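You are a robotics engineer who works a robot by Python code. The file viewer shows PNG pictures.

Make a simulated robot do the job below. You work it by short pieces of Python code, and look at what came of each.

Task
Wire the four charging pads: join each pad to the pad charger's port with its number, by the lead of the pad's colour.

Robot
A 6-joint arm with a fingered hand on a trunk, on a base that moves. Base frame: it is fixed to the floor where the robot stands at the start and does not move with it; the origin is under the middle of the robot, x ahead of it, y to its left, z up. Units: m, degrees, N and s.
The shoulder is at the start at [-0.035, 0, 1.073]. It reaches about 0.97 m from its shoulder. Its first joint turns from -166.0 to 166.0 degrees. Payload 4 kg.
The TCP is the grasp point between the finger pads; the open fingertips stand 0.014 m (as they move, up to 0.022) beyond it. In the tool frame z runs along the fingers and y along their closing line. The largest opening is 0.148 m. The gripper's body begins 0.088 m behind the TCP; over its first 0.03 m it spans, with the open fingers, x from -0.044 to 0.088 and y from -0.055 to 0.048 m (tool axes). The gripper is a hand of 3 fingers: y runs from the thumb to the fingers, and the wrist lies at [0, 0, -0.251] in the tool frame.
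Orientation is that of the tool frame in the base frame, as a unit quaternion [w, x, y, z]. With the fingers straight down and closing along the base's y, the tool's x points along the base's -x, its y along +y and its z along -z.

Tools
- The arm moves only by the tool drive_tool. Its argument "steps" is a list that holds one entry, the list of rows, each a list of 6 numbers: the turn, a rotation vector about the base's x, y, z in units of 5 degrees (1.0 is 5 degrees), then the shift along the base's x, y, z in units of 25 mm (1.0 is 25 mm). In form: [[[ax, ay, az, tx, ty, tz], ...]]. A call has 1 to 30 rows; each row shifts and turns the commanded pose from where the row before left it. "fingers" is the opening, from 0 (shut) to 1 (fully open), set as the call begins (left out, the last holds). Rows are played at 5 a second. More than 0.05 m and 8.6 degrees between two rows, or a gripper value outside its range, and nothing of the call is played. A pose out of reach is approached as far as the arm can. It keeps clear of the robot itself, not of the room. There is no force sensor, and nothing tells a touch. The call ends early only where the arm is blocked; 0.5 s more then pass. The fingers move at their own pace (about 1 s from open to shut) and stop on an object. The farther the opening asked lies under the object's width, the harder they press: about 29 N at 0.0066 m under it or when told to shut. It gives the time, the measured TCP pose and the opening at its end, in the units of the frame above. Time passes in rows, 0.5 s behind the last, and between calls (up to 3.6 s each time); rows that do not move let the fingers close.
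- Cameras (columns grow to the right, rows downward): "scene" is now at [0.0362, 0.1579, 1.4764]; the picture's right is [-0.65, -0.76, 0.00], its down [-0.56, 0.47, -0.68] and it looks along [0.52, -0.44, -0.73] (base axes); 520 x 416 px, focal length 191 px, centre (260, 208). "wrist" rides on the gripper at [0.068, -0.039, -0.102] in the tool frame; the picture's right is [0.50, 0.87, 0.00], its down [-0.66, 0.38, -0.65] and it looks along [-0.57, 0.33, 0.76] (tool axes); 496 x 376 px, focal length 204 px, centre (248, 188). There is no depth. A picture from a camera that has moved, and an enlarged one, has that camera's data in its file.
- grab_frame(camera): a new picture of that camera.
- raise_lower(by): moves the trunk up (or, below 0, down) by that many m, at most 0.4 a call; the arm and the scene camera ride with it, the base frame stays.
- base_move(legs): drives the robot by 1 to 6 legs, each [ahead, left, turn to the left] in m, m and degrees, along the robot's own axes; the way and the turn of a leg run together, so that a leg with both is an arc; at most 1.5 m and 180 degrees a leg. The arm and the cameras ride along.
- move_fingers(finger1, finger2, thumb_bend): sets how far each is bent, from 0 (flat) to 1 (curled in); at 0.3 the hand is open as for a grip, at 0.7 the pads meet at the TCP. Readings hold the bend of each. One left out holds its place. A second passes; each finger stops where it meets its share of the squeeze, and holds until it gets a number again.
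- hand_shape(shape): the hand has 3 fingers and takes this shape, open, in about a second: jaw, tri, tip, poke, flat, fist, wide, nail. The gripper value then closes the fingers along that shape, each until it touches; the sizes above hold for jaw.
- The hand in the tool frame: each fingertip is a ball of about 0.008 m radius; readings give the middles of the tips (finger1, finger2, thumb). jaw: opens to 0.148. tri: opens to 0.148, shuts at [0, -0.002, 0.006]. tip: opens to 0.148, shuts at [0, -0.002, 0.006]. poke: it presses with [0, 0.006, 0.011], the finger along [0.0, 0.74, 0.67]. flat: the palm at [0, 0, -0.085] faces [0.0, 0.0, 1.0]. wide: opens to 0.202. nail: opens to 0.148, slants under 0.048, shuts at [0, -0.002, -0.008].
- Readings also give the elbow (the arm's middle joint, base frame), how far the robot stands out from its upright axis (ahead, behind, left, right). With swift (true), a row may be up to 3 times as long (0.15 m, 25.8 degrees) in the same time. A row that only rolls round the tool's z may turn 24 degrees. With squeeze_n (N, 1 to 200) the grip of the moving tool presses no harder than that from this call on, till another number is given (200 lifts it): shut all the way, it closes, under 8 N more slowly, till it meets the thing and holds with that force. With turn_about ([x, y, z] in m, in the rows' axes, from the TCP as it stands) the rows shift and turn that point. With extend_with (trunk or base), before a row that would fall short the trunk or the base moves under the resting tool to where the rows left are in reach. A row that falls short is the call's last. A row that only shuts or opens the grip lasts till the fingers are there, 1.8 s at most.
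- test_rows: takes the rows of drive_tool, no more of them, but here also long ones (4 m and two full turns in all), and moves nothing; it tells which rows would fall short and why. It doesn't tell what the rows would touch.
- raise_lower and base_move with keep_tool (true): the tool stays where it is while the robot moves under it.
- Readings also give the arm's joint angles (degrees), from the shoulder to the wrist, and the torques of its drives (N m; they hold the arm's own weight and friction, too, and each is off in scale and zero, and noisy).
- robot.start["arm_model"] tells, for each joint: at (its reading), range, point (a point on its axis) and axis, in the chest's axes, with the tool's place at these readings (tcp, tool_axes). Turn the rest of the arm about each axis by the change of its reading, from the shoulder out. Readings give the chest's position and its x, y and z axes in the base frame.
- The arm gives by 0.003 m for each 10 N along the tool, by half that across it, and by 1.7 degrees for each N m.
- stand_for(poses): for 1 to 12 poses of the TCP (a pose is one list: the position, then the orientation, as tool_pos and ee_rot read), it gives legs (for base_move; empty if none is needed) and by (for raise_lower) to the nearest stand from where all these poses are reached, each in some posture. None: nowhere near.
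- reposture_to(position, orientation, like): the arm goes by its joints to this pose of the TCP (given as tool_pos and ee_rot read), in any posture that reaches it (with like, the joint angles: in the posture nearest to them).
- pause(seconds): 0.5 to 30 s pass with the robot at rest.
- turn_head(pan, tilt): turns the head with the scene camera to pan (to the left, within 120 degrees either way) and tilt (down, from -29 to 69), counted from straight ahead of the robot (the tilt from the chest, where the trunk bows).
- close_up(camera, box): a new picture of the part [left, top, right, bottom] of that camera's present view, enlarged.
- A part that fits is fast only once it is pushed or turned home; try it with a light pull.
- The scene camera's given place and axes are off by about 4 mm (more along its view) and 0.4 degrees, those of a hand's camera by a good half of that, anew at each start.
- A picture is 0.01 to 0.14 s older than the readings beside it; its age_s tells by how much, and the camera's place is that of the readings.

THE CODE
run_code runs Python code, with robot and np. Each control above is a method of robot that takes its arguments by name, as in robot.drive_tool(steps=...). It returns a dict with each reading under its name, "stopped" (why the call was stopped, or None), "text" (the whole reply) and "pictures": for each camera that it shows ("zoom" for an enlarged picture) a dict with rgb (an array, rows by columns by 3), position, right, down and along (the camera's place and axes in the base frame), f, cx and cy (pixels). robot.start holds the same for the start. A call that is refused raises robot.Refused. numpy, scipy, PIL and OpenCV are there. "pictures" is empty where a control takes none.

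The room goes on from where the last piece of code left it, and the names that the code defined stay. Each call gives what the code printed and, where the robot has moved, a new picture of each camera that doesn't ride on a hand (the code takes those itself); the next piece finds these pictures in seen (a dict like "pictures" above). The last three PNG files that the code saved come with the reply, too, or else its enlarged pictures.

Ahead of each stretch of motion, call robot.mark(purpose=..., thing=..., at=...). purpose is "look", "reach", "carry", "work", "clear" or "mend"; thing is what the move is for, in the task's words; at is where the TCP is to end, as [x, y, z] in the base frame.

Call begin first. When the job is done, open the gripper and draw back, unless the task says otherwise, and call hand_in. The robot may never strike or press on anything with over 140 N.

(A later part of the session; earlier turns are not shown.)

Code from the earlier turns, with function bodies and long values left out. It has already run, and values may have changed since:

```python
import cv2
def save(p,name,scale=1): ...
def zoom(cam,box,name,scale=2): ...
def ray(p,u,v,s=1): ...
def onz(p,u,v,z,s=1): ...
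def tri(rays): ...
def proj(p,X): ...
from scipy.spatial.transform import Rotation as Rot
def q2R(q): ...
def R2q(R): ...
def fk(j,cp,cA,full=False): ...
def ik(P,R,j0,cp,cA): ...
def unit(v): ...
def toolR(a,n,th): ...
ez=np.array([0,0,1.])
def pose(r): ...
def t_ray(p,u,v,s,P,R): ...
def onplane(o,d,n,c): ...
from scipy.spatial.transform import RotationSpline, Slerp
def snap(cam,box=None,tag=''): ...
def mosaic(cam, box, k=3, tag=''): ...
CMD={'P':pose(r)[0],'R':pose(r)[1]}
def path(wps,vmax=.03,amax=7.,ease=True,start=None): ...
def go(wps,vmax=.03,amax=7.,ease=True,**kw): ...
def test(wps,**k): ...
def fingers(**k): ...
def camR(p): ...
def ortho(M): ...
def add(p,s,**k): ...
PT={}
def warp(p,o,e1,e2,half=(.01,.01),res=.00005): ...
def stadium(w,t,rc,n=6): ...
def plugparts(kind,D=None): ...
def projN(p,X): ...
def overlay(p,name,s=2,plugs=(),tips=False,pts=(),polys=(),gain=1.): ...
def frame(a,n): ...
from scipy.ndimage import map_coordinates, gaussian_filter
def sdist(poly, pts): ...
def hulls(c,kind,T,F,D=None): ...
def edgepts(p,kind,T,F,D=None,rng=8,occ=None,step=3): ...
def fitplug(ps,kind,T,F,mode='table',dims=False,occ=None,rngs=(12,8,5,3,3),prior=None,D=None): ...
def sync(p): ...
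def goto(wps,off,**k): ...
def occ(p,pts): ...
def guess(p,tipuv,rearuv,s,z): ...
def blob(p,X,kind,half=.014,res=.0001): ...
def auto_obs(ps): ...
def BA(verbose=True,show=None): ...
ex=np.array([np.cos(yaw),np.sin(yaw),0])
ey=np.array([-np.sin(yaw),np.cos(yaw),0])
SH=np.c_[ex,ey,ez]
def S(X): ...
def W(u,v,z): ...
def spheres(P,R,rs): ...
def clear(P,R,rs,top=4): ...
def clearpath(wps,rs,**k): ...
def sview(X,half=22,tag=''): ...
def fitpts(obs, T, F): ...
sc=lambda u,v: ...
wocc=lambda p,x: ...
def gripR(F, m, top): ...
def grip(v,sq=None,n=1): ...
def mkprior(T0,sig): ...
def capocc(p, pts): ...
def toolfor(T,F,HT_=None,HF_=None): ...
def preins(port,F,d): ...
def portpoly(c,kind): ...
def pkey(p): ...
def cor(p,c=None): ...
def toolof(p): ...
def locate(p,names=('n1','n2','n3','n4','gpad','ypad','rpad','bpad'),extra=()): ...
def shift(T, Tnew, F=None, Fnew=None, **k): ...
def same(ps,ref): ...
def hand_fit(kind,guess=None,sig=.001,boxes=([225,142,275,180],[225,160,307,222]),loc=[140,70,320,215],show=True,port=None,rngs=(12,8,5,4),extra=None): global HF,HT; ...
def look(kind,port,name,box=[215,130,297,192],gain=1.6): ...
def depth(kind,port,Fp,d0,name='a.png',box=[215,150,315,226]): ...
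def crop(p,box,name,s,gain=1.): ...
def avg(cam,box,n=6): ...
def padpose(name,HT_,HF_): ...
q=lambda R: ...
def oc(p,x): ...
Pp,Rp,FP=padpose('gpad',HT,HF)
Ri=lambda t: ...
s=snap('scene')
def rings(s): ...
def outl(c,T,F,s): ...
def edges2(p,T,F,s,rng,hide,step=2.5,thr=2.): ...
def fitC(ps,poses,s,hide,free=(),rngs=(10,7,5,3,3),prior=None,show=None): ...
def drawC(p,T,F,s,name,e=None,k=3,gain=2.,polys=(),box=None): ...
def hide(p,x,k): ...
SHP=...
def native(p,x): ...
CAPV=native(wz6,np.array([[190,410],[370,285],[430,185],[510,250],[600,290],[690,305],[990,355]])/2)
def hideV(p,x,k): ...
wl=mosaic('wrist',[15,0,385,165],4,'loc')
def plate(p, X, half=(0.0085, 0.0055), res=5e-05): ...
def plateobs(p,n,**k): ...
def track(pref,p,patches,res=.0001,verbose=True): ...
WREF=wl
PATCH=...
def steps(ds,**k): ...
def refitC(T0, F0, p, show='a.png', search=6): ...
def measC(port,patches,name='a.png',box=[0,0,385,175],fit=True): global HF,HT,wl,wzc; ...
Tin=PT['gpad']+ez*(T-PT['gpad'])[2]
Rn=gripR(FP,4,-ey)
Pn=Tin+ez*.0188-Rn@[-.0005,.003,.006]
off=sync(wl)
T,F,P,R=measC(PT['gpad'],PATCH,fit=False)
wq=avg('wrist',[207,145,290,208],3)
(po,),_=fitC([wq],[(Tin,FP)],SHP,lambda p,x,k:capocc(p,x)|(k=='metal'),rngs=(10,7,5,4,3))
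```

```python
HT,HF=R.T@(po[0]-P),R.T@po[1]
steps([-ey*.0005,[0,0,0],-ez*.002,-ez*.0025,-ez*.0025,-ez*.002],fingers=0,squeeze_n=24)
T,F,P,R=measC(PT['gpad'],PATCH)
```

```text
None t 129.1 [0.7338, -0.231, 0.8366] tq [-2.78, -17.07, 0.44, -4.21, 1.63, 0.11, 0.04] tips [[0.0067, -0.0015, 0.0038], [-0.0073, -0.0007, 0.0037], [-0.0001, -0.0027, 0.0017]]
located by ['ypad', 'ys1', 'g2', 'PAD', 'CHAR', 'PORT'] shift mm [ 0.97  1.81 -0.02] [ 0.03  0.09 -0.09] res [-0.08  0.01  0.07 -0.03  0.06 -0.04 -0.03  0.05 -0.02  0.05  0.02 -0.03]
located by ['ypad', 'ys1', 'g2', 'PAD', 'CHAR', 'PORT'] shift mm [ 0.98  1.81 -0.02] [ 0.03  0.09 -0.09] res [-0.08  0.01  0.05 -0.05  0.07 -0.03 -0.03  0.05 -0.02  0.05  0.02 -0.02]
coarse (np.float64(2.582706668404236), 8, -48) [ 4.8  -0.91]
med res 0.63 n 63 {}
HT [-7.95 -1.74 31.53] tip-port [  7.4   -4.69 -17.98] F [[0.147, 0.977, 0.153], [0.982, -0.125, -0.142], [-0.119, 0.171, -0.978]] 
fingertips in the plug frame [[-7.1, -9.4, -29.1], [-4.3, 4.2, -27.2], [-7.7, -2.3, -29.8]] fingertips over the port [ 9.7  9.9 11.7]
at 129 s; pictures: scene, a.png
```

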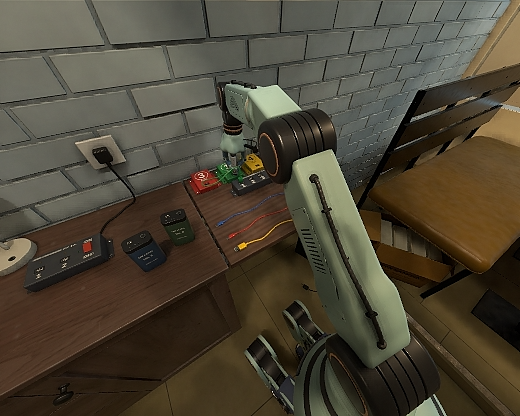

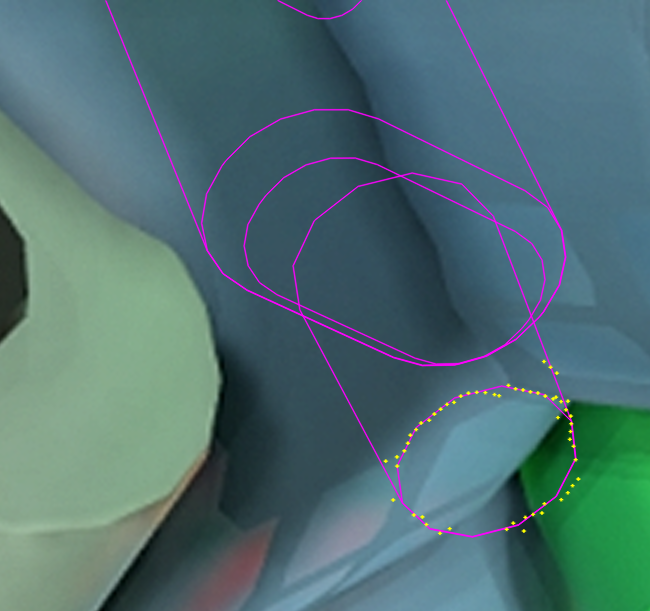

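```python
wq=avg('wrist',[207,155,290,218],3);same([wq],wl)
overlay(wq,'a.png',2,[('C',PT['gpad']-ez*.0062,FP)],gain=1.8,polys=[portpoly(PT['gpad'],'C')])
u=proj(cor(s),PT['gpad']+ez*.015);sz6=avg('scene',[u[0]-14,u[1]-11.2,u[0]+14,u[1]+11.2],5);overlay(sz6,'b.png',2,gain=1.8)
print(S(P-PT['gpad'])*1000,(SH.T@R).round(3),S(CMD['P']-off[0]-PT['gpad'])*1000)
```

```text
[-0.6153 -5.1485 13.5775] [[-1.     0.006  0.002]
 [ 0.006  0.997  0.071]
 [-0.002  0.071 -0.997]] [-0.5    -3.9112 11.3905]
at 129 s; pictures: a.png, b.png
```

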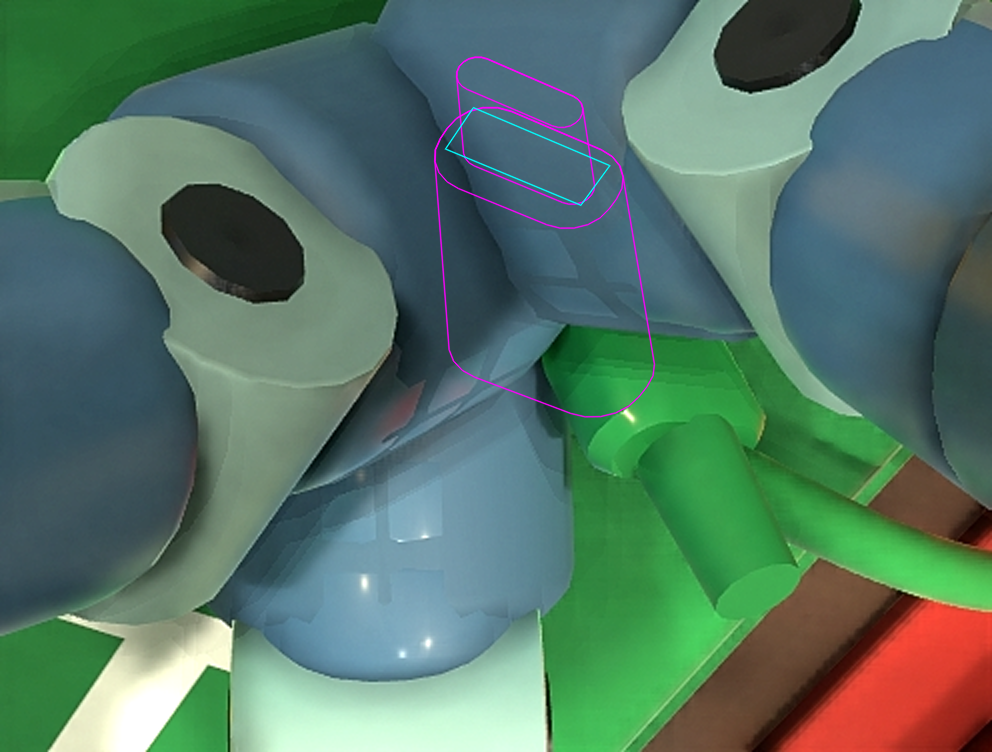

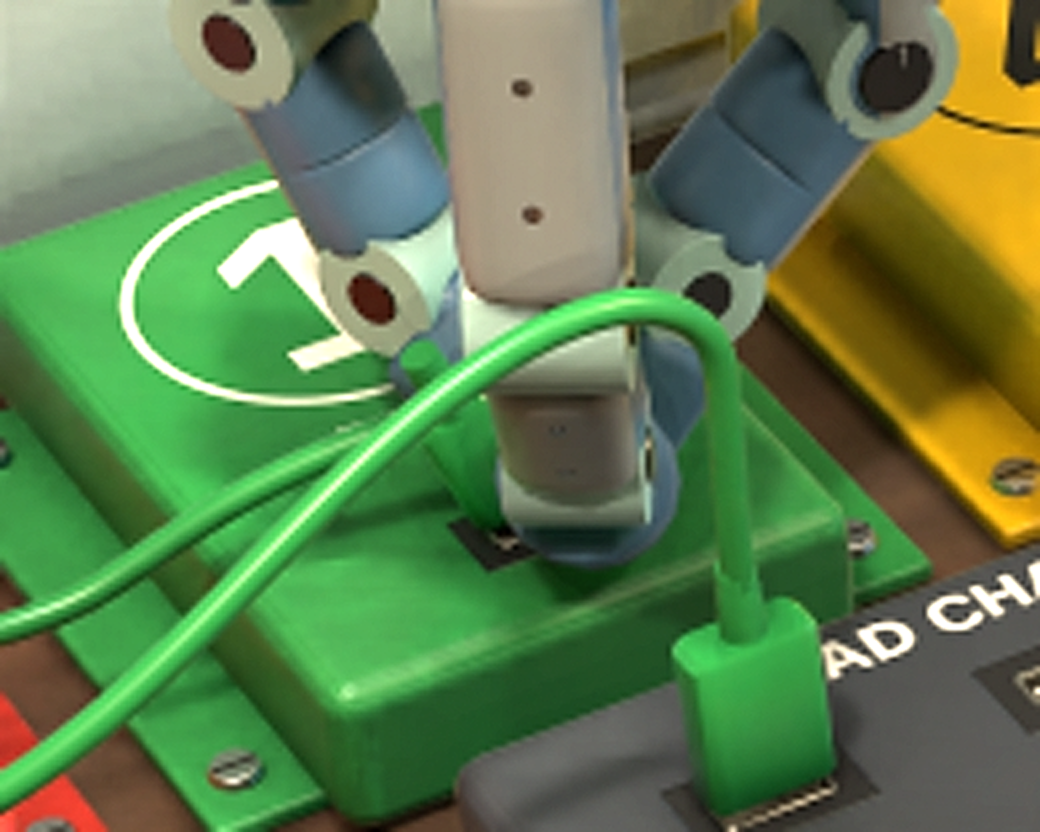

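```python
robot.mark(purpose='mend',thing='green lead, small plug in the green pad',at=[float(x) for x in CMD['P']+ez*.006])
steps([ez*.002,ez*.004],fingers=.12,squeeze_n=10)
wl=mosaic('wrist',[0,0,385,175],4,'loc');track(WREF,wl,PATCH,verbose=False);P,R=toolof(wl)
wq=avg('wrist',[207,145,290,208],3);same([wq],wl)
overlay(wq,'a.png',2,[('C',PT['gpad']-ez*.0042,FP)],gain=1.8,polys=[portpoly(PT['gpad'],'C')])
sz6=avg('scene',[u[0]-14,u[1]-11.2,u[0]+14,u[1]+11.2],5);overlay(sz6,'b.png',2,gain=1.8)
print(S(P-PT['gpad'])*1000)
```

```text
None t 130.0 [0.7337, -0.2278, 0.8393] tq [2.03, -21.82, 0.19, -7.32, 0.07, -0.1, -0.03] tips [[0.015, 0.0077, 0.0061], [-0.0158, 0.0068, 0.0061], [-0.0003, -0.0164, 0.0045]]
located by ['ypad', 'ys1', 'g2', 'PAD', 'CHAR', 'PORT'] shift mm [-0.96  0.47  0.73] [0.02 0.09 0.01] res [-0.09  0.02  0.07 -0.04  0.1  -0.03 -0.02  0.03 -0.05  0.03  0.03 -0.01]
located by ['ypad', 'ys1', 'g2', 'PAD', 'CHAR', 'PORT'] shift mm [-0.96  0.47  0.74] [0.03 0.09 0.01] res [-0.1   0.01  0.07 -0.04  0.1  -0.02 -0.03  0.03 -0.05  0.03  0.04 -0.01]
[ 0.0121 -1.8626 15.0723]
at 130 s; pictures: scene, a.png, b.png
```

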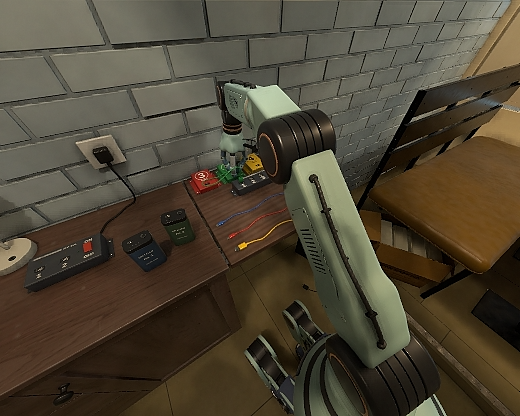

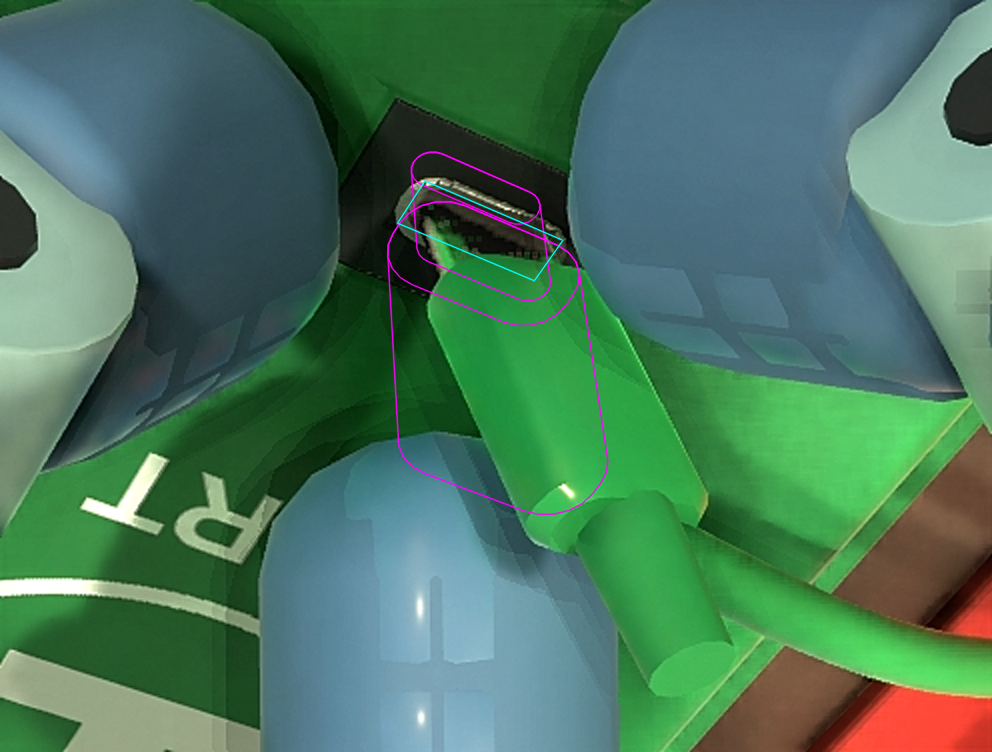

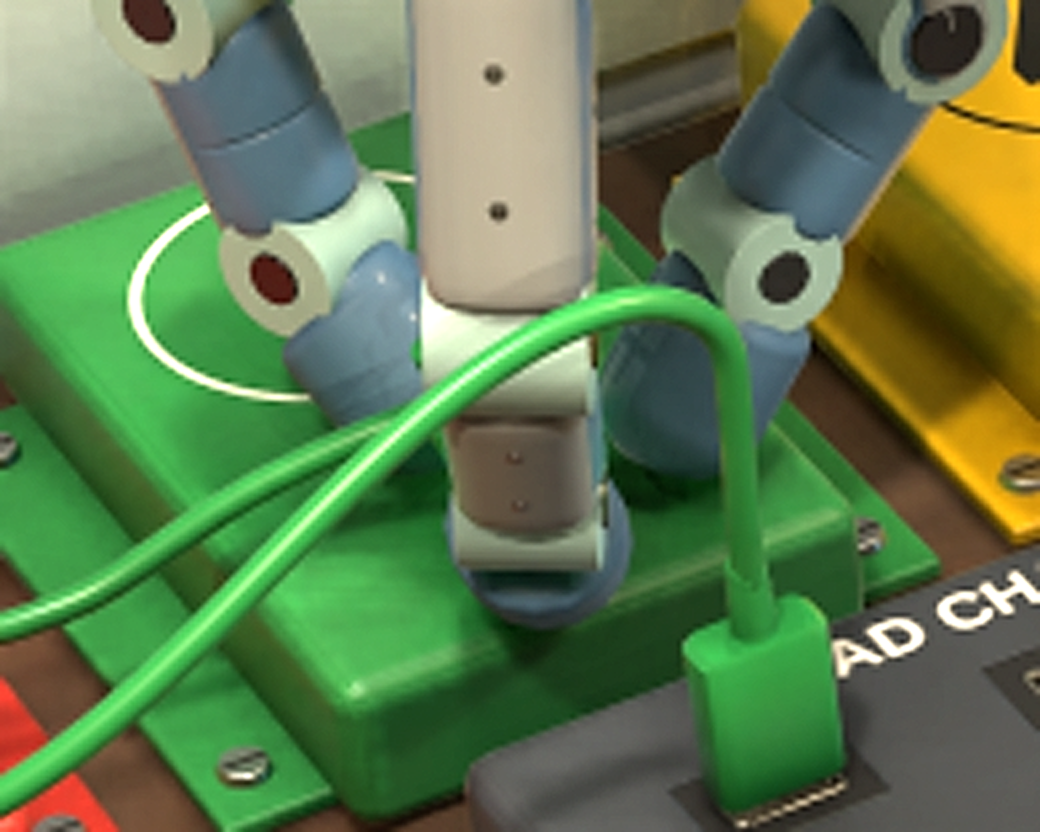

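```python
Q=Rot.from_rotvec(-ex*np.radians(22)).as_matrix();F0=Q@FP;print(SH.T@F0[:,2])
o,d=ray(cor(wq),692,668,2);Xtop=PT['gpad']-F0[:,2]*.030;Xn=o+d*np.linalg.norm(Xtop-o);T0=Xn+F0[:,2]*.033;print(S(T0-PT['gpad'])*1000)
def hq(p,x,k): return (k=='metal')|(x[:,1]<125)|((x[:,0]>285)&(x[:,1]<165))|((x[:,0]>345)&(x[:,1]>262)&(x[:,1]<300))
(po,),_=fitC([wq],[(T0,F0)],SHP,hq,rngs=(14,10,7,5,4,3),show=['a.png']);print('plug',S(po[0]-PT['gpad'])*1000,(SH.T@po[1]).round(3))
Tl,Fl=po
for sg in (1,-1): print('tip corner',S(Tl+Fl[:,0]*sg*.0041-PT['gpad'])*1000,'body corner',S(Tl+Fl[:,0]*sg*.0055-Fl[:,2]*.00776-PT['gpad'])*1000)
print('fingertips',[ (S(P+R@t-PT['gpad'])*1000).round(1) for t in wq['tips']])
```

```text
[ 0.     -0.3746 -0.9272]
[ 1.1968 -1.6455 -2.1628]
med res 0.16 n 269 {}
plug [-0.1848 -0.8365 -2.3033] [[-0.009  0.999 -0.038]
 [ 0.938 -0.005 -0.348]
 [-0.348 -0.039 -0.937]]
tip corner [-0.2228  3.0073 -3.7295] body corner [0.0613 7.0198 3.0526]
tip corner [-0.1469 -4.6803 -0.8771] body corner [ 0.1631 -3.2927  6.879 ]
fingertips [array([-15. ,   6.3,   9.6]), array([15.8,  5.3,  9.5]), array([  0.2, -17.9,   9.4])]
at 130 s; pictures: a.png
```

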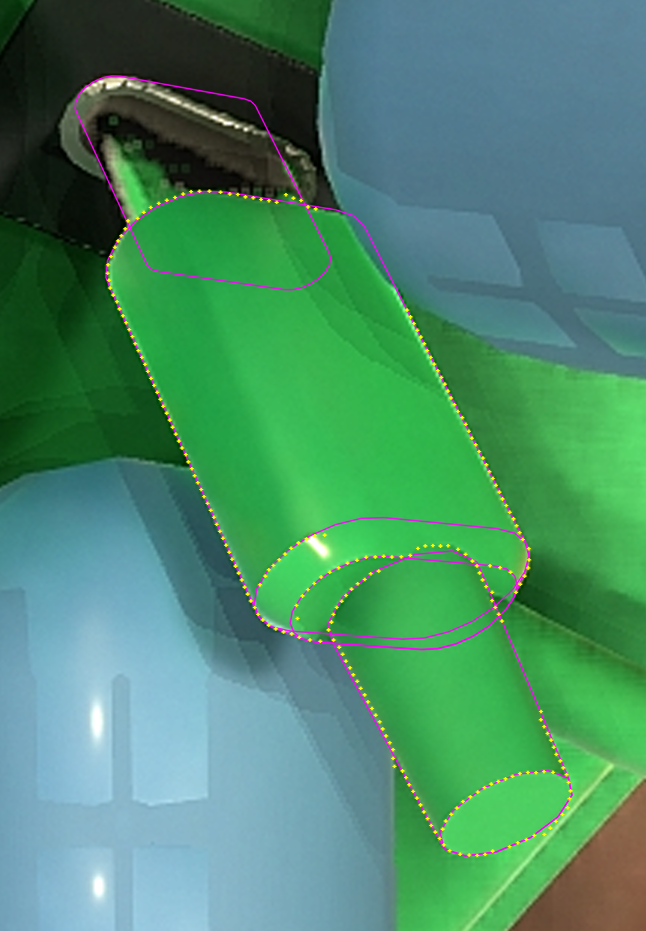

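```python
w=snap('wrist');same([w],wl);s=snap('scene');u=proj(cor(s),PT['gpad']+ez*.03+ey*.04-ex*.02);sz=avg('scene',[u[0]-35,u[1]-28,u[0]+35,u[1]+28],3)
overlay(w,'a.png',2,gain=1.3);overlay(sz,'b.png',2,gain=1.4,pts=[PT['gpad'],PT['rpad'],PT['p2']])
```

```text
at 130 s; pictures: a.png, b.png
```

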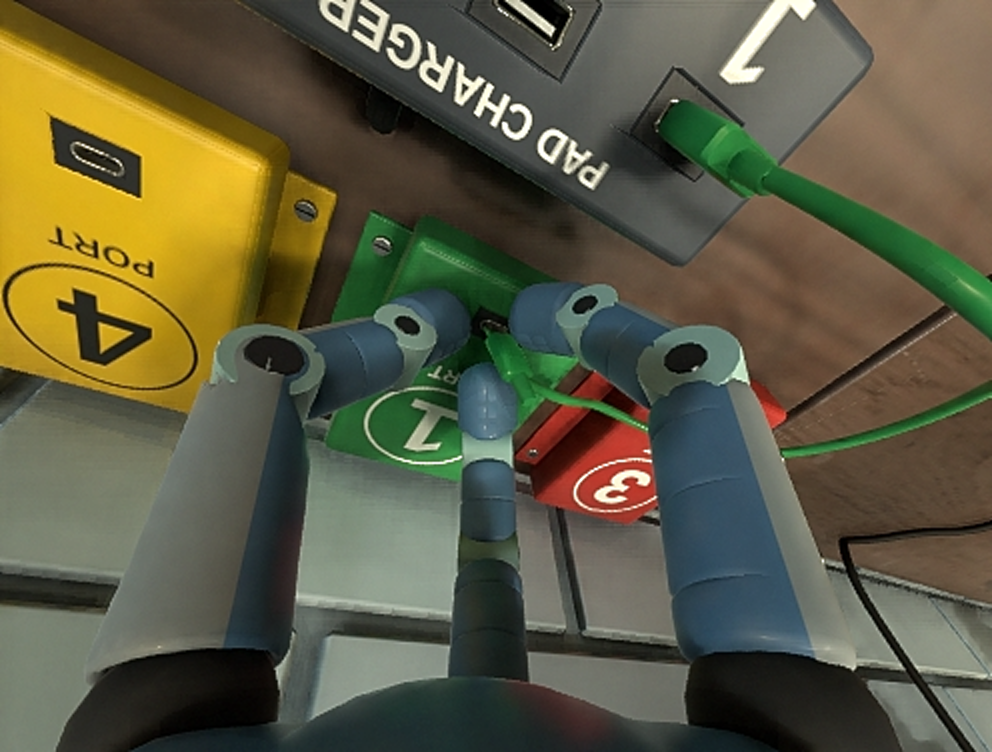

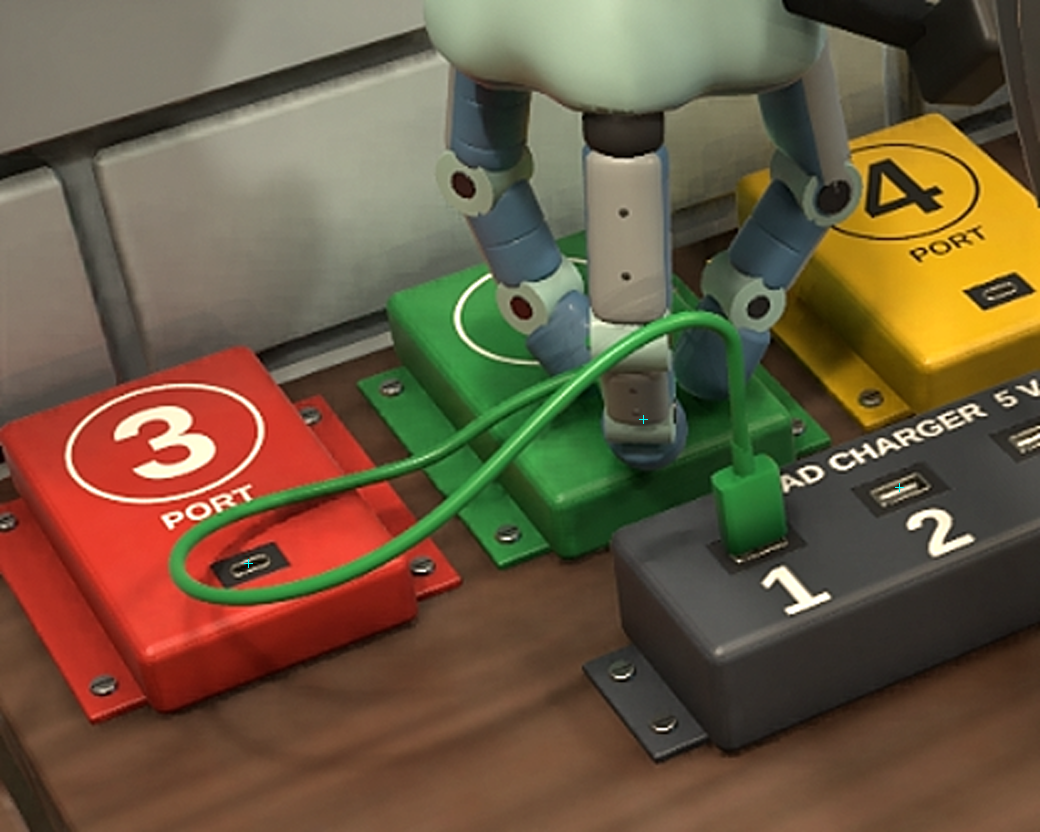

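```python
off=sync(wl)
def faceR(F,side):
    # tool along the plug's axis, thumb on the wide face that looks to 'side'
    n=F[:,1]*np.sign(F[:,1]@side);return toolR(F[:,2],n,90)
Fm=Rot.from_rotvec(-ex*np.radians(17)).as_matrix()@FP
Rg=faceR(Fm,-ex);Pg=Tl-Fl[:,2]*.0178-Rg@[0,-.001,.006];print((SH.T@Rg).round(2),S(Pg-PT['gpad'])*1000,clear(Pg,Rg,[.0185]*3))
R0=toolof(wl)[1];sl=Slerp([0,1],Rot.from_matrix([R0,Rg]));Ri=lambda t:sl(t).as_matrix()
Pup=PT['gpad']+ez*.05+ey*.004
wps=[(P+ez*.026+ey*.002,R0),(Pup+ez*.004+ey*.004,Ri(.5)),(Pg-Fl[:,2]*.031,Rg),(Pg-Fl[:,2]*.02,Rg)]
test(wps,vmax=.015)
r=goto(wps,(off[0],np.eye(3)),vmax=.015,amax=8,fingers=.14)
w=snap('wrist');wq=avg('wrist',[207,130,290,193],3);overlay(w,'a.png',2,gain=1.3,pts=[PT[k] for k in('gpad','rpad','n1','gs1','rs1','rs3','p1')]);overlay(wq,'b.png',2,[('C',Tl,Fl)],gain=1.6,polys=[portpoly(PT['gpad'],'C')])
```

```text
[[ 0.    1.    0.  ]
 [ 0.96  0.   -0.29]
 [-0.29  0.   -0.96]] [ 1.4965  7.1112 20.1084] [(np.float64(1.5), 'tip0', 'gpad'), (np.float64(6.4), 'tip2', 'gpad'), (np.float64(6.5), 'cap0', 'gpad'), (np.float64(10.9), 'tip1', 'gpad')]
16 every row is in reach
fingertips at the last pose, as now bent (base frame): [[0.746, -0.198, 0.853], [0.741, -0.227, 0.862], [0.721, -0.209, 0.859]]
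0 [ 0.734 -0.229  0.84 ] [  17.   32.    0.   54.    9.   82. -100.] 0.0
4 [ 0.733 -0.222  0.872] [ 16.  29.   0.  54.   5.  82. -84.] 0.0
8 [ 0.734 -0.217  0.878] [ 12.  26.   0.  58.  -3.  78. -51.] 0.0
12 [ 0.737 -0.21   0.877] [  8.  27.   0.  56. -11.  80. -16.] 0.0
16 [ 0.737 -0.211  0.863] [  6.  30.   0.  54. -16.  83.   4.] 0.0
rows 15 t 133.4 pos [ 0.7381 -0.2128  0.8647] err mm [-0.6  1.   1.4] deg [ 0.05  0.12 -0.32] j [6.0, 30.7, 0.0, 52.7, -15.7, 83.6, 3.9] tq [1.44, -21.71, 0.02, -7.47, -0.24, -0.15, -0.05] bend [0.64, 0.65, 0.64] tips [[0.0157, 0.0099, 0.0062], [-0.0162, 0.0088, 0.0061], [0.0002, -0.0189, 0.0063]]
at 133 s; pictures: scene, a.png, b.png
```

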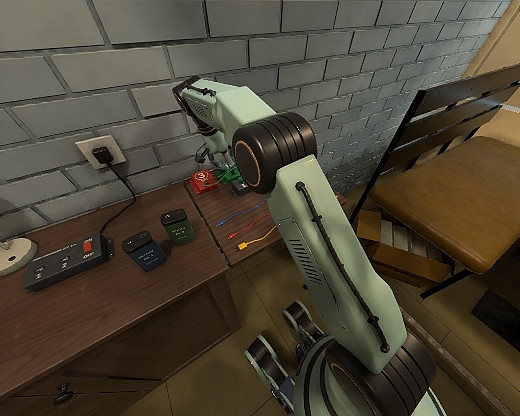

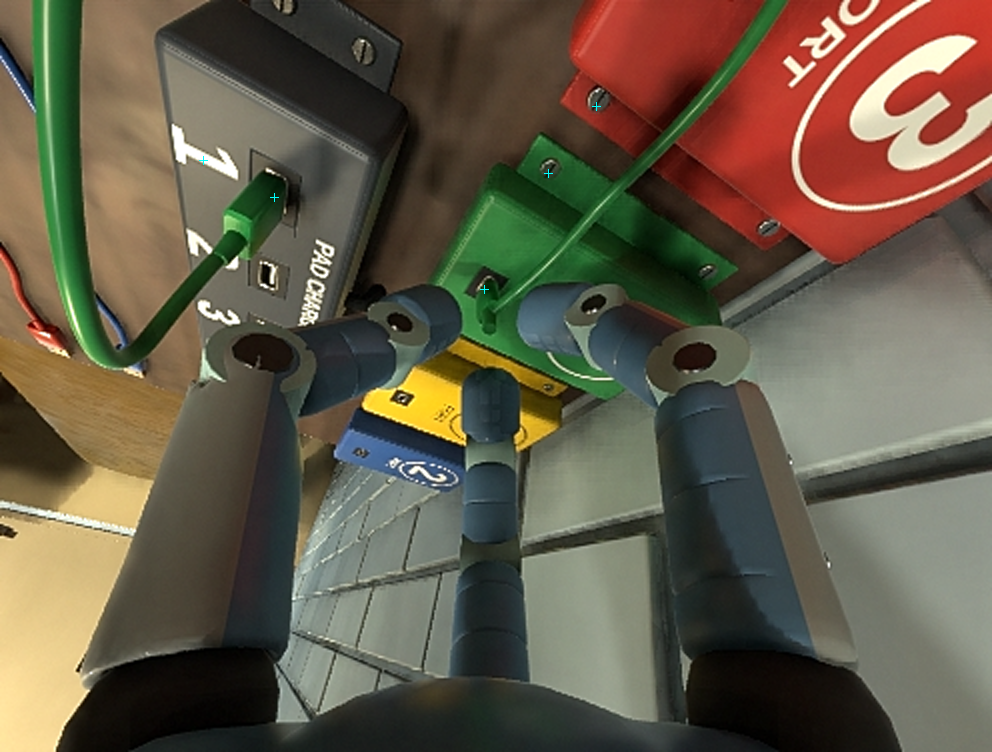

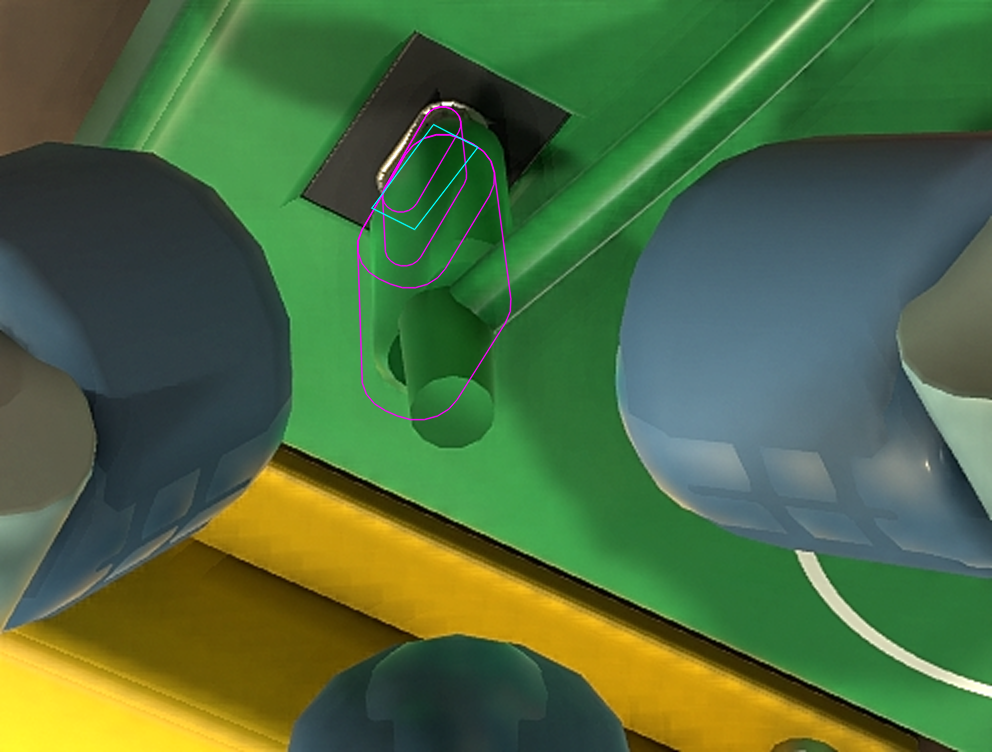

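```python
wl=mosaic('wrist',[70,0,420,175],4,'loc');same([wq,w],wl)
def cornerobs(p,n,uvs,s=2):
    C=[PT[n]+ey*a*.0085+ex*b*.0055 for a,b in((1,1),(1,-1),(-1,-1),(-1,1))];U=projN(cor(p),np.array(C));out=[]
    for uv in uvs:
        uv=np.array(uv)/s;i=np.linalg.norm(U-uv,axis=1).argmin();o,d=ray(cor(p),*uv);out.append((n,C[i],proj(cor(wl),o+d*.1)))
    return out
def screwobs(p,n,X):
    im=warp(p,X,ey,ex,(.007,.007),.0001).astype(np.float32);sat=(im.max(2)-im.min(2))/(im.max(2)+8);m=(gaussian_filter(sat,1)<.45).astype(np.uint8)
    m=cv2.morphologyEx(m,cv2.MORPH_OPEN,np.ones((5,5),np.uint8));cs,_=cv2.findContours(m,cv2.RETR_EXTERNAL,cv2.CHAIN_APPROX_NONE)
    c=min([c for c in cs if cv2.contourArea(c)>300],key=lambda c:np.linalg.norm(c[:,0].mean(0)-70));(x,y),rad=cv2.minEnclosingCircle(c);print(n,round(rad*.1,2),end='; ')
    return (n,X,proj(cor(p),X+ey*(x+.5-70)*1e-4+ex*(y+.5-70)*1e-4))
ob=cornerobs(wq,'gpad',[(416,33),(571,114),(302,195)])
locate(wl,names=('n1',),extra=ob)
for n in('gs1','rs1','rs2','gs2'):
    try: o_=screwobs(wl,n,PT[n]);print((onz(cor(wl),*o_[2],PT[n][2])-PT[n])@SH*1000)
    except Exception as e: print(n,'no')
overlay(wl,'a.png',.7,gain=1.3,pts=[PT[k] for k in('gpad','n1','gs1','gs2','rs1','rs2','p1','p2')],polys=[portpoly(PT['p2'],'A')])
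(po,),_=fitC([wq],[(Tl,Fl)],SHP,lambda p,x,k:(k=='metal')|((x[:,0]>222)&(x[:,1]>110)&(x[:,1]<168)),rngs=(8,6,4,3),show=['b.png']);print(S(po[0]-PT['gpad'])*1000,(SH.T@po[1]).round(3),S(Tl-PT['gpad'])*1000)
```

```text
located by ['gpad', 'gpad', 'gpad', 'n1'] shift mm [ 0.2  -1.27  0.42] [-0.07 -0.07 -0.06] res [ 0.01 -0.09  0.02 -0.03 -0.08  0.18  0.04 -0.04]
gs1 3.06; [0.1225 0.4541 0.    ]
rs1 3.26; [0.0424 0.1998 0.    ]
rs2 3.81; [0.0787 0.5009 0.    ]
gs2 4.02; [0.1414 0.1745 0.    ]
med res 0.62 n 192 {}
[ 0.1341 -2.2957 -5.7805] [[-0.026  0.997 -0.067]
 [ 0.958  0.006 -0.288]
 [-0.287 -0.072 -0.955]] [-0.1848 -0.8365 -2.3033]
at 133 s; pictures: a.png, b.png
```

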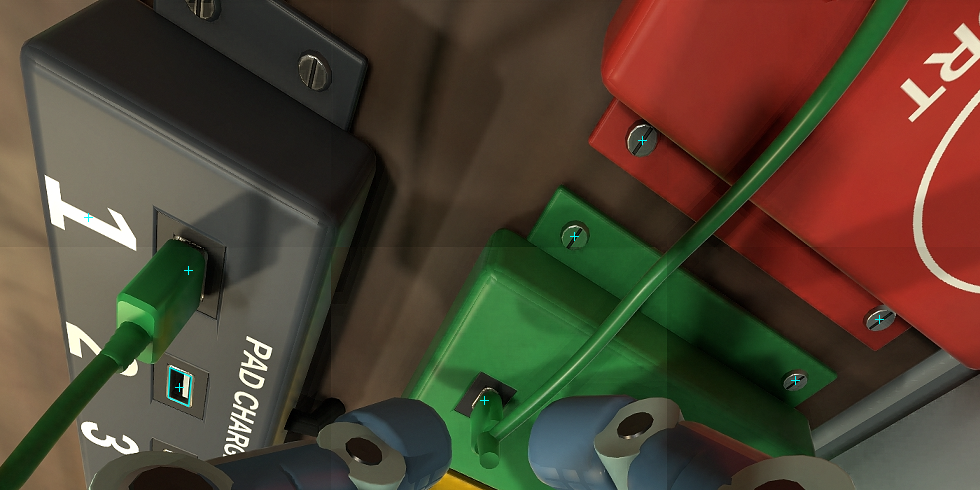

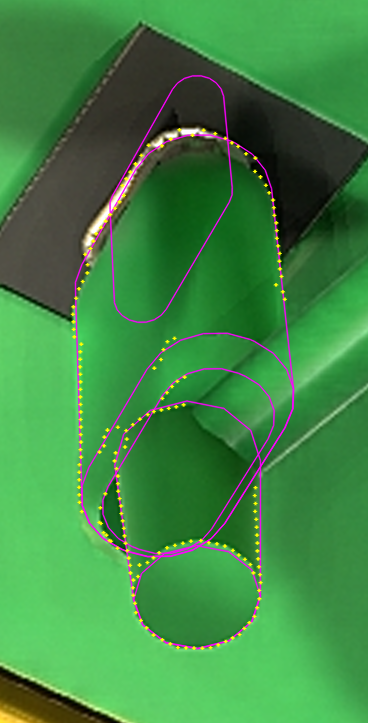

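```python
print('relief top seen (452,412), expected',proj(cor(wq),Tl-Fl[:,2]*.033)*2)
WREF=wl
cs1=onz(cor(wl),315,70,.8054,.7);tP=onz(cor(wl),255,365,.8364,.7);n1t=onz(cor(wl),90,215,.8364,.7)
PATCH=[('gs1',PT['gs1'],(.0048,.0048)),('rs1',PT['rs1'],(.0048,.0048)),('rs2',PT['rs2'],(.0048,.0048)),('gs2',PT['gs2'],(.0048,.0048)),('cs1',cs1,(.0048,.0048)),('PAD',tP,(.009,.004)),('n1',PT['n1'],(.006,.009))]
off=sync(wl);r=goto([(Pg+ez*.0005,Rg)],off,vmax=.006)
wl=mosaic('wrist',[40,0,440,190],4,'loc');track(WREF,wl,PATCH);P,R=toolof(wl)
wq=avg('wrist',[207,145,290,208],3);same([wq],wl);overlay(wq,'a.png',2,[('C',Tl,Fl)],gain=1.6)
print('grip point in hand',R.T@(Tl-Fl[:,2]*.0178-P)*1000,'relief top expected',proj(cor(wq),Tl-Fl[:,2]*.033)*2)
```

```text
relief top seen (452,412), expected [453.0637 410.8346]
rows 4 t 134.8 pos [ 0.7362 -0.2166  0.8448] err mm [-0.3  2.5  0.9] deg [-0.06  0.27 -0.06] j [6.5, 30.4, 0.0, 56.5, -15.6, 80.0, 3.9] tq [1.44, -20.09, 0.21, -6.48, -0.28, -0.03, -0.05] bend [0.65, 0.65, 0.64] tips [[0.0151, 0.009, 0.0062], [-0.0162, 0.0088, 0.0061], [0.0002, -0.0189, 0.0063]]
located by ['gs1', 'rs1', 'rs2', 'gs2', 'cs1', 'PAD', 'n1'] shift mm [-0.28 -1.2   0.28] [-0.09  0.05 -0.14] res [ 0.02 -0.01 -0.   -0.01 -0.01 -0.02 -0.03 -0.01  0.15  0.04 -0.05  0.02
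 -0.08 -0.  ]
located by ['gs1', 'rs1', 'rs2', 'gs2', 'cs1', 'PAD', 'n1'] shift mm [-0.29 -1.23  0.28] [-0.08  0.05 -0.13] res [ 0.   -0.01  0.02 -0.02 -0.03 -0.01 -0.01 -0.02  0.14  0.03 -0.07  0.01
 -0.06  0.01]
[('gs1', 0.94), ('rs1', 0.92), ('rs2', 0.96), ('gs2', 0.95), ('cs1', 0.96), ('PAD', 0.98), ('n1', 0.97)]
grip point in hand [-1.1269 -0.9228  7.1075] relief top expected [457.5545 493.3922]
at 135 s; pictures: scene, a.png
```

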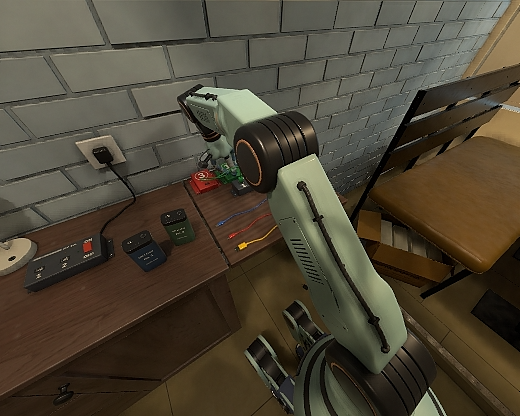

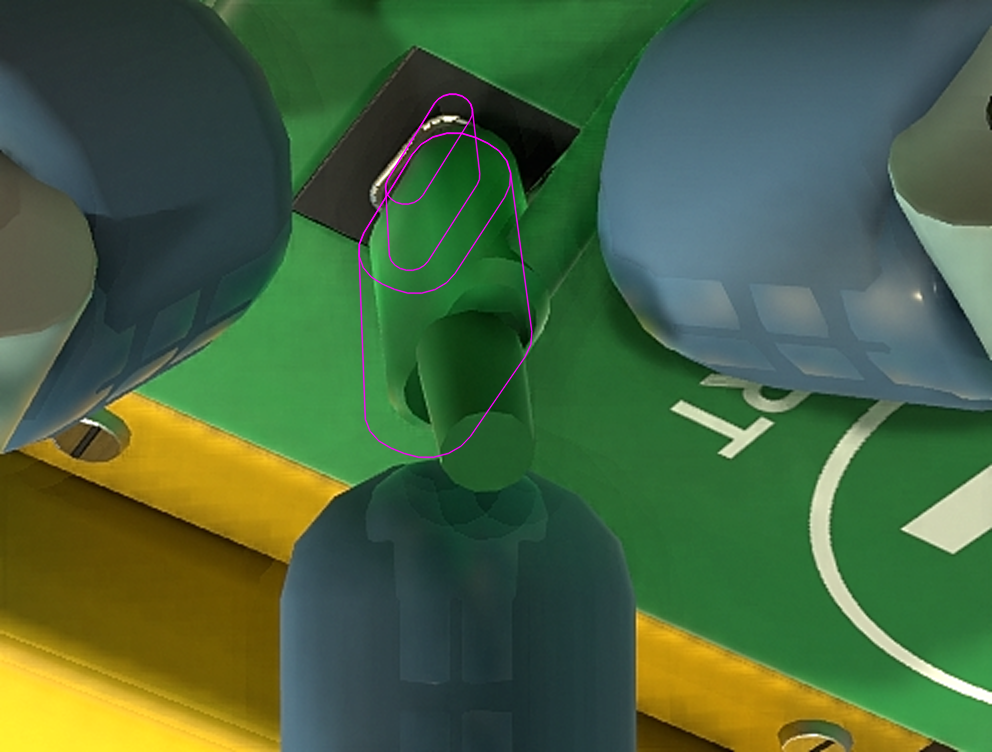

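```python
r=grip(0,6,3)
wl=mosaic('wrist',[40,0,440,190],4,'loc');track(WREF,wl,PATCH,verbose=False);P,R=toolof(wl)
wq=avg('wrist',[218,155,278,200.5],4);same([wq],wl);overlay(wq,'a.png',2,gain=2.)
```

```text
None t 136.6 pos [0.7358, -0.2171, 0.8445] width 0.0044 bend [0.7, 0.7, 0.69] tips [[0.0082, 0.0054, 0.005], [-0.006, 0.0064, 0.0053], [0.0003, -0.0103, 0.0058]] tq [1.73, -21.14, 0.04, -7.33, -0.4, 0.02, -0.03]
located by ['gs1', 'rs1', 'rs2', 'gs2', 'cs1', 'PAD', 'n1'] shift mm [-0.43 -0.45  0.79] [-0.03  0.14 -0.07] res [ 0.02 -0.02  0.02  0.01 -0.02 -0.   -0.04 -0.04  0.05 -0.01  0.05  0.04
 -0.07  0.01]
located by ['gs1', 'rs1', 'rs2', 'gs2', 'cs1', 'PAD', 'n1'] shift mm [-0.45 -0.52  0.78] [-0.02  0.13 -0.05] res [ 0.02 -0.01  0.03  0.01 -0.02 -0.   -0.04 -0.03  0.04 -0.03  0.01  0.03
 -0.04  0.03]
at 138 s; pictures: scene, a.png
```

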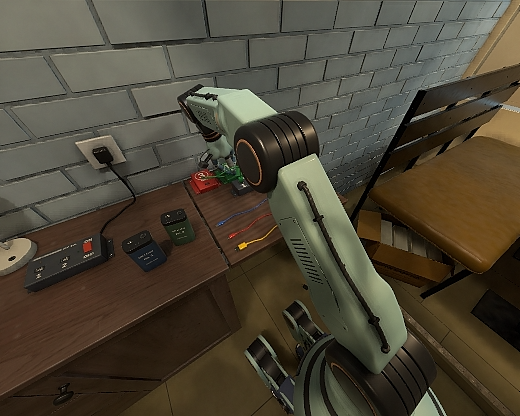

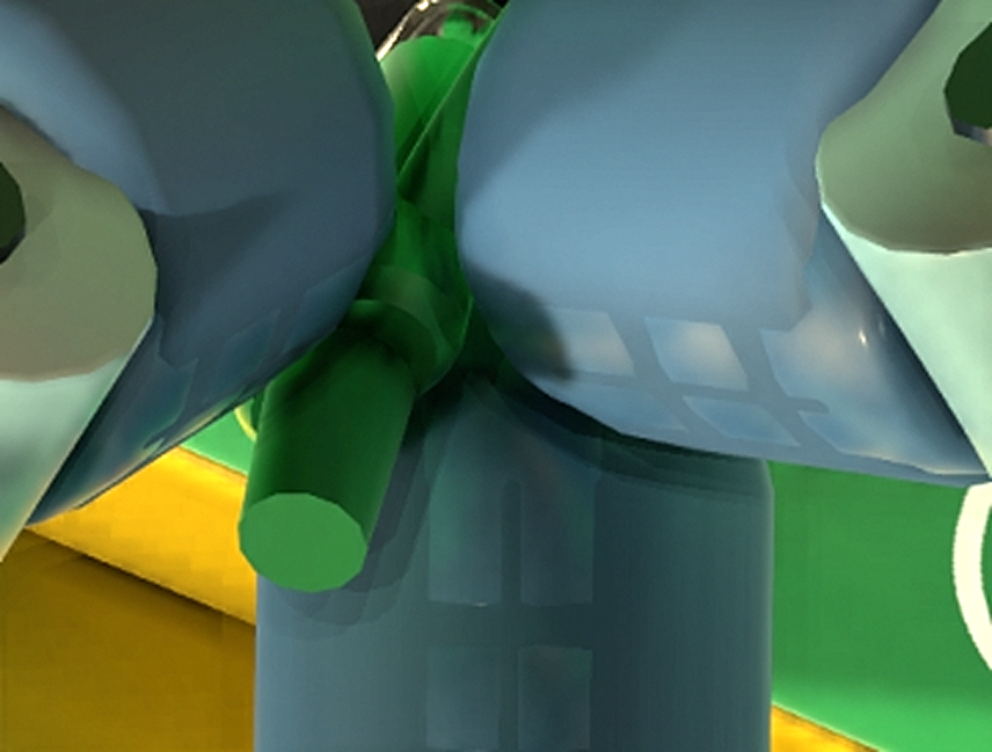

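```python
wq2=avg('wrist',[207,135,290,198],4);same([wq2],wl)
c=cor(wq)
o,d=ray(c,303,541,2);best=None
T0=Tl.copy()
# top face on its ray, 33 mm from the tip
ts=np.linspace(.09,.13,400);X=o+ts[:,None]*d;i=np.abs(np.linalg.norm(X-T0,axis=1)-.033)[:300].argmin();F0=frame(T0-X[i],ex);print(ts[i],SH.T@F0[:,2])
def hq(p,x,k):
    y=x*2
    return (k=='metal')|(y[:,0]<np.interp(y[:,1],[0,110,220,310,390,440],[345,400,400,345,262,195])+6)|(y[:,0]>np.interp(y[:,1],[0,100,200,300,380],[505,470,452,475,525])-6)|((y[:,1]<290)&(y[:,1]>70))
(po,),_=fitC([wq],[(T0,F0)],SHP,hq,rngs=(12,9,6,4,3),show=['a.png']);print(S(po[0]-PT['gpad'])*1000,(SH.T@po[1]).round(3))
print('fingertips in plug frame',[(po[1].T@(P+R@t-po[0])*1000).round(1) for t in wq['tips']])
overlay(wq2,'b.png',2,[('C',)+po],gain=2.,polys=[portpoly(PT['gpad'],'C')])
sz6=avg('scene',[u[0]-35,u[1]-28,u[0]+35,u[1]+28],3);overlay(sz6,'c.png',2,gain=1.5)
```

```text
0.11987468671679198 [ 0.0988 -0.2297 -0.9682]
med res 0.39 n 230 {}
[ 0.1507 -1.2967 -3.1843] [[ 0.082  0.992  0.097]
 [ 0.976 -0.06  -0.21 ]
 [-0.202  0.112 -0.973]]
fingertips in plug frame [array([ 12.2,   7.1, -18.8]), array([ -1.8,   9.5, -19.6]), array([  2.9,  -7.8, -20.2])]
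at 144 s; pictures: a.png, b.png, c.png
```

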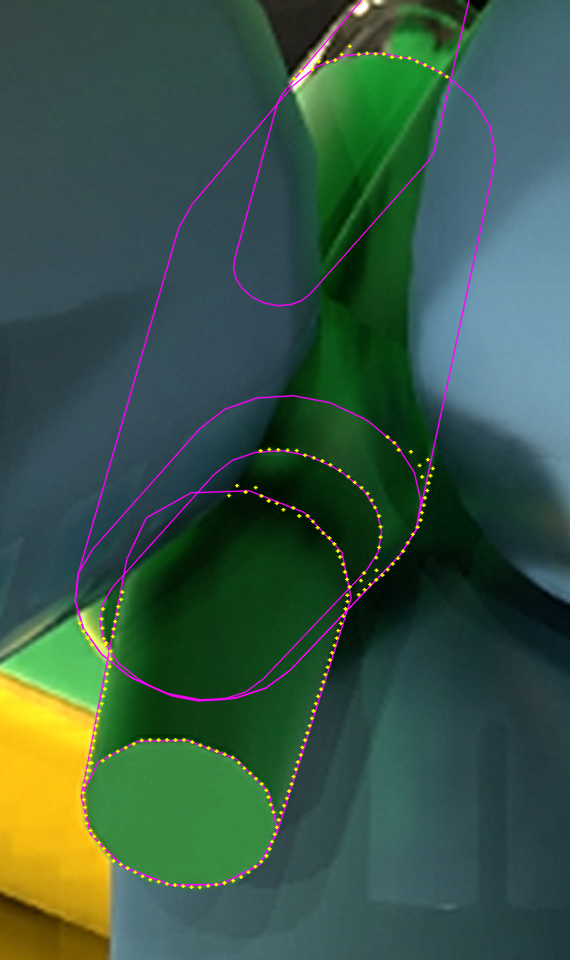

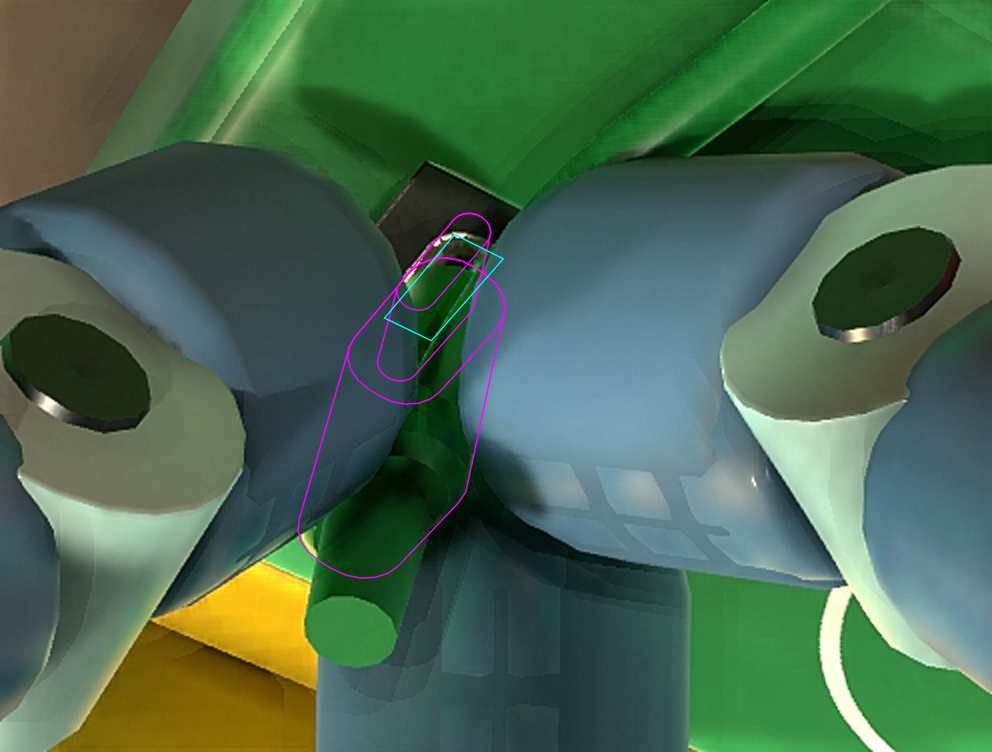

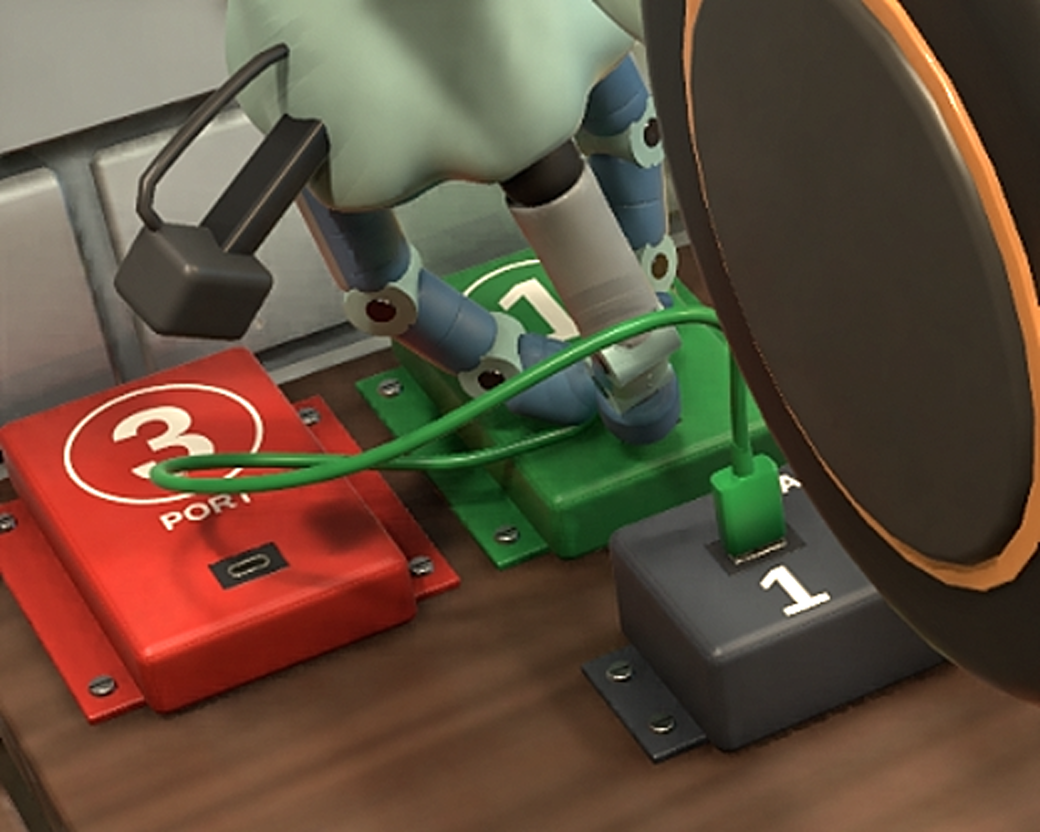

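```python
T,F=po;HT,HF=R.T@(T-P),R.T@F
Fup=FP if FP[:,1]@F[:,1]>0 else FP@np.diag([-1,-1,1])
r=shift(T,PT['gpad']+ey*.0002-ez*.0065,F,Fup,vmax=.004,amax=2.5)
wl=mosaic('wrist',[40,0,440,190],4,'loc');track(WREF,wl,PATCH,verbose=False);P,R=toolof(wl)
wq=avg('wrist',[218,155,278,200.5],4);same([wq],wl)
(po,),_=fitC([wq],[(P+R@HT,R@HF)],SHP,hq,rngs=(12,9,6,4,3),show=['a.png']);print(S(po[0]-PT['gpad'])*1000,(SH.T@po[1]).round(3))
overlay(wq,'b.png',2,gain=2.,polys=[portpoly(PT['gpad'],'C')])
```

```text
rows 7 t 149.4 pos [ 0.7382 -0.2208  0.8444] err mm [0.2 2.  2.7] deg [0.06 0.18 0.06] j [11.9, 37.1, 0.0, 43.0, -2.5, 91.1, -9.2] tq [2.34, -18.94, 0.13, -5.29, -0.05, -0.13, -0.05] bend [0.7, 0.71, 0.68] tips [[0.0077, 0.0044, 0.0048], [-0.0048, 0.0062, 0.005], [0.0003, -0.0103, 0.0058]]
located by ['gs1', 'rs1', 'rs2', 'gs2', 'cs1', 'PAD', 'n1'] shift mm [-0.19 -0.86 -0.32] [-0.07 -0.02 -0.09] res [ 0.02  0.05 -0.03  0.1   0.02 -0.05  0.02 -0.02 -0.02  0.07  0.04 -0.03
 -0.05 -0.1 ]
located by ['gs1', 'rs1', 'rs2', 'gs2', 'cs1', 'PAD', 'n1'] shift mm [-0.19 -0.83 -0.32] [-0.08 -0.02 -0.09] res [ 0.02  0.06 -0.03  0.09  0.03 -0.06  0.01 -0.02 -0.01  0.08  0.06 -0.02
 -0.06 -0.12]
med res 0.67 n 230 {}
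[-2.7084  3.3099  0.0456] [[ 0.244  0.967 -0.071]
 [ 0.969 -0.246 -0.021]
 [-0.038 -0.064 -0.997]]
at 149 s; pictures: scene, a.png, b.png
```

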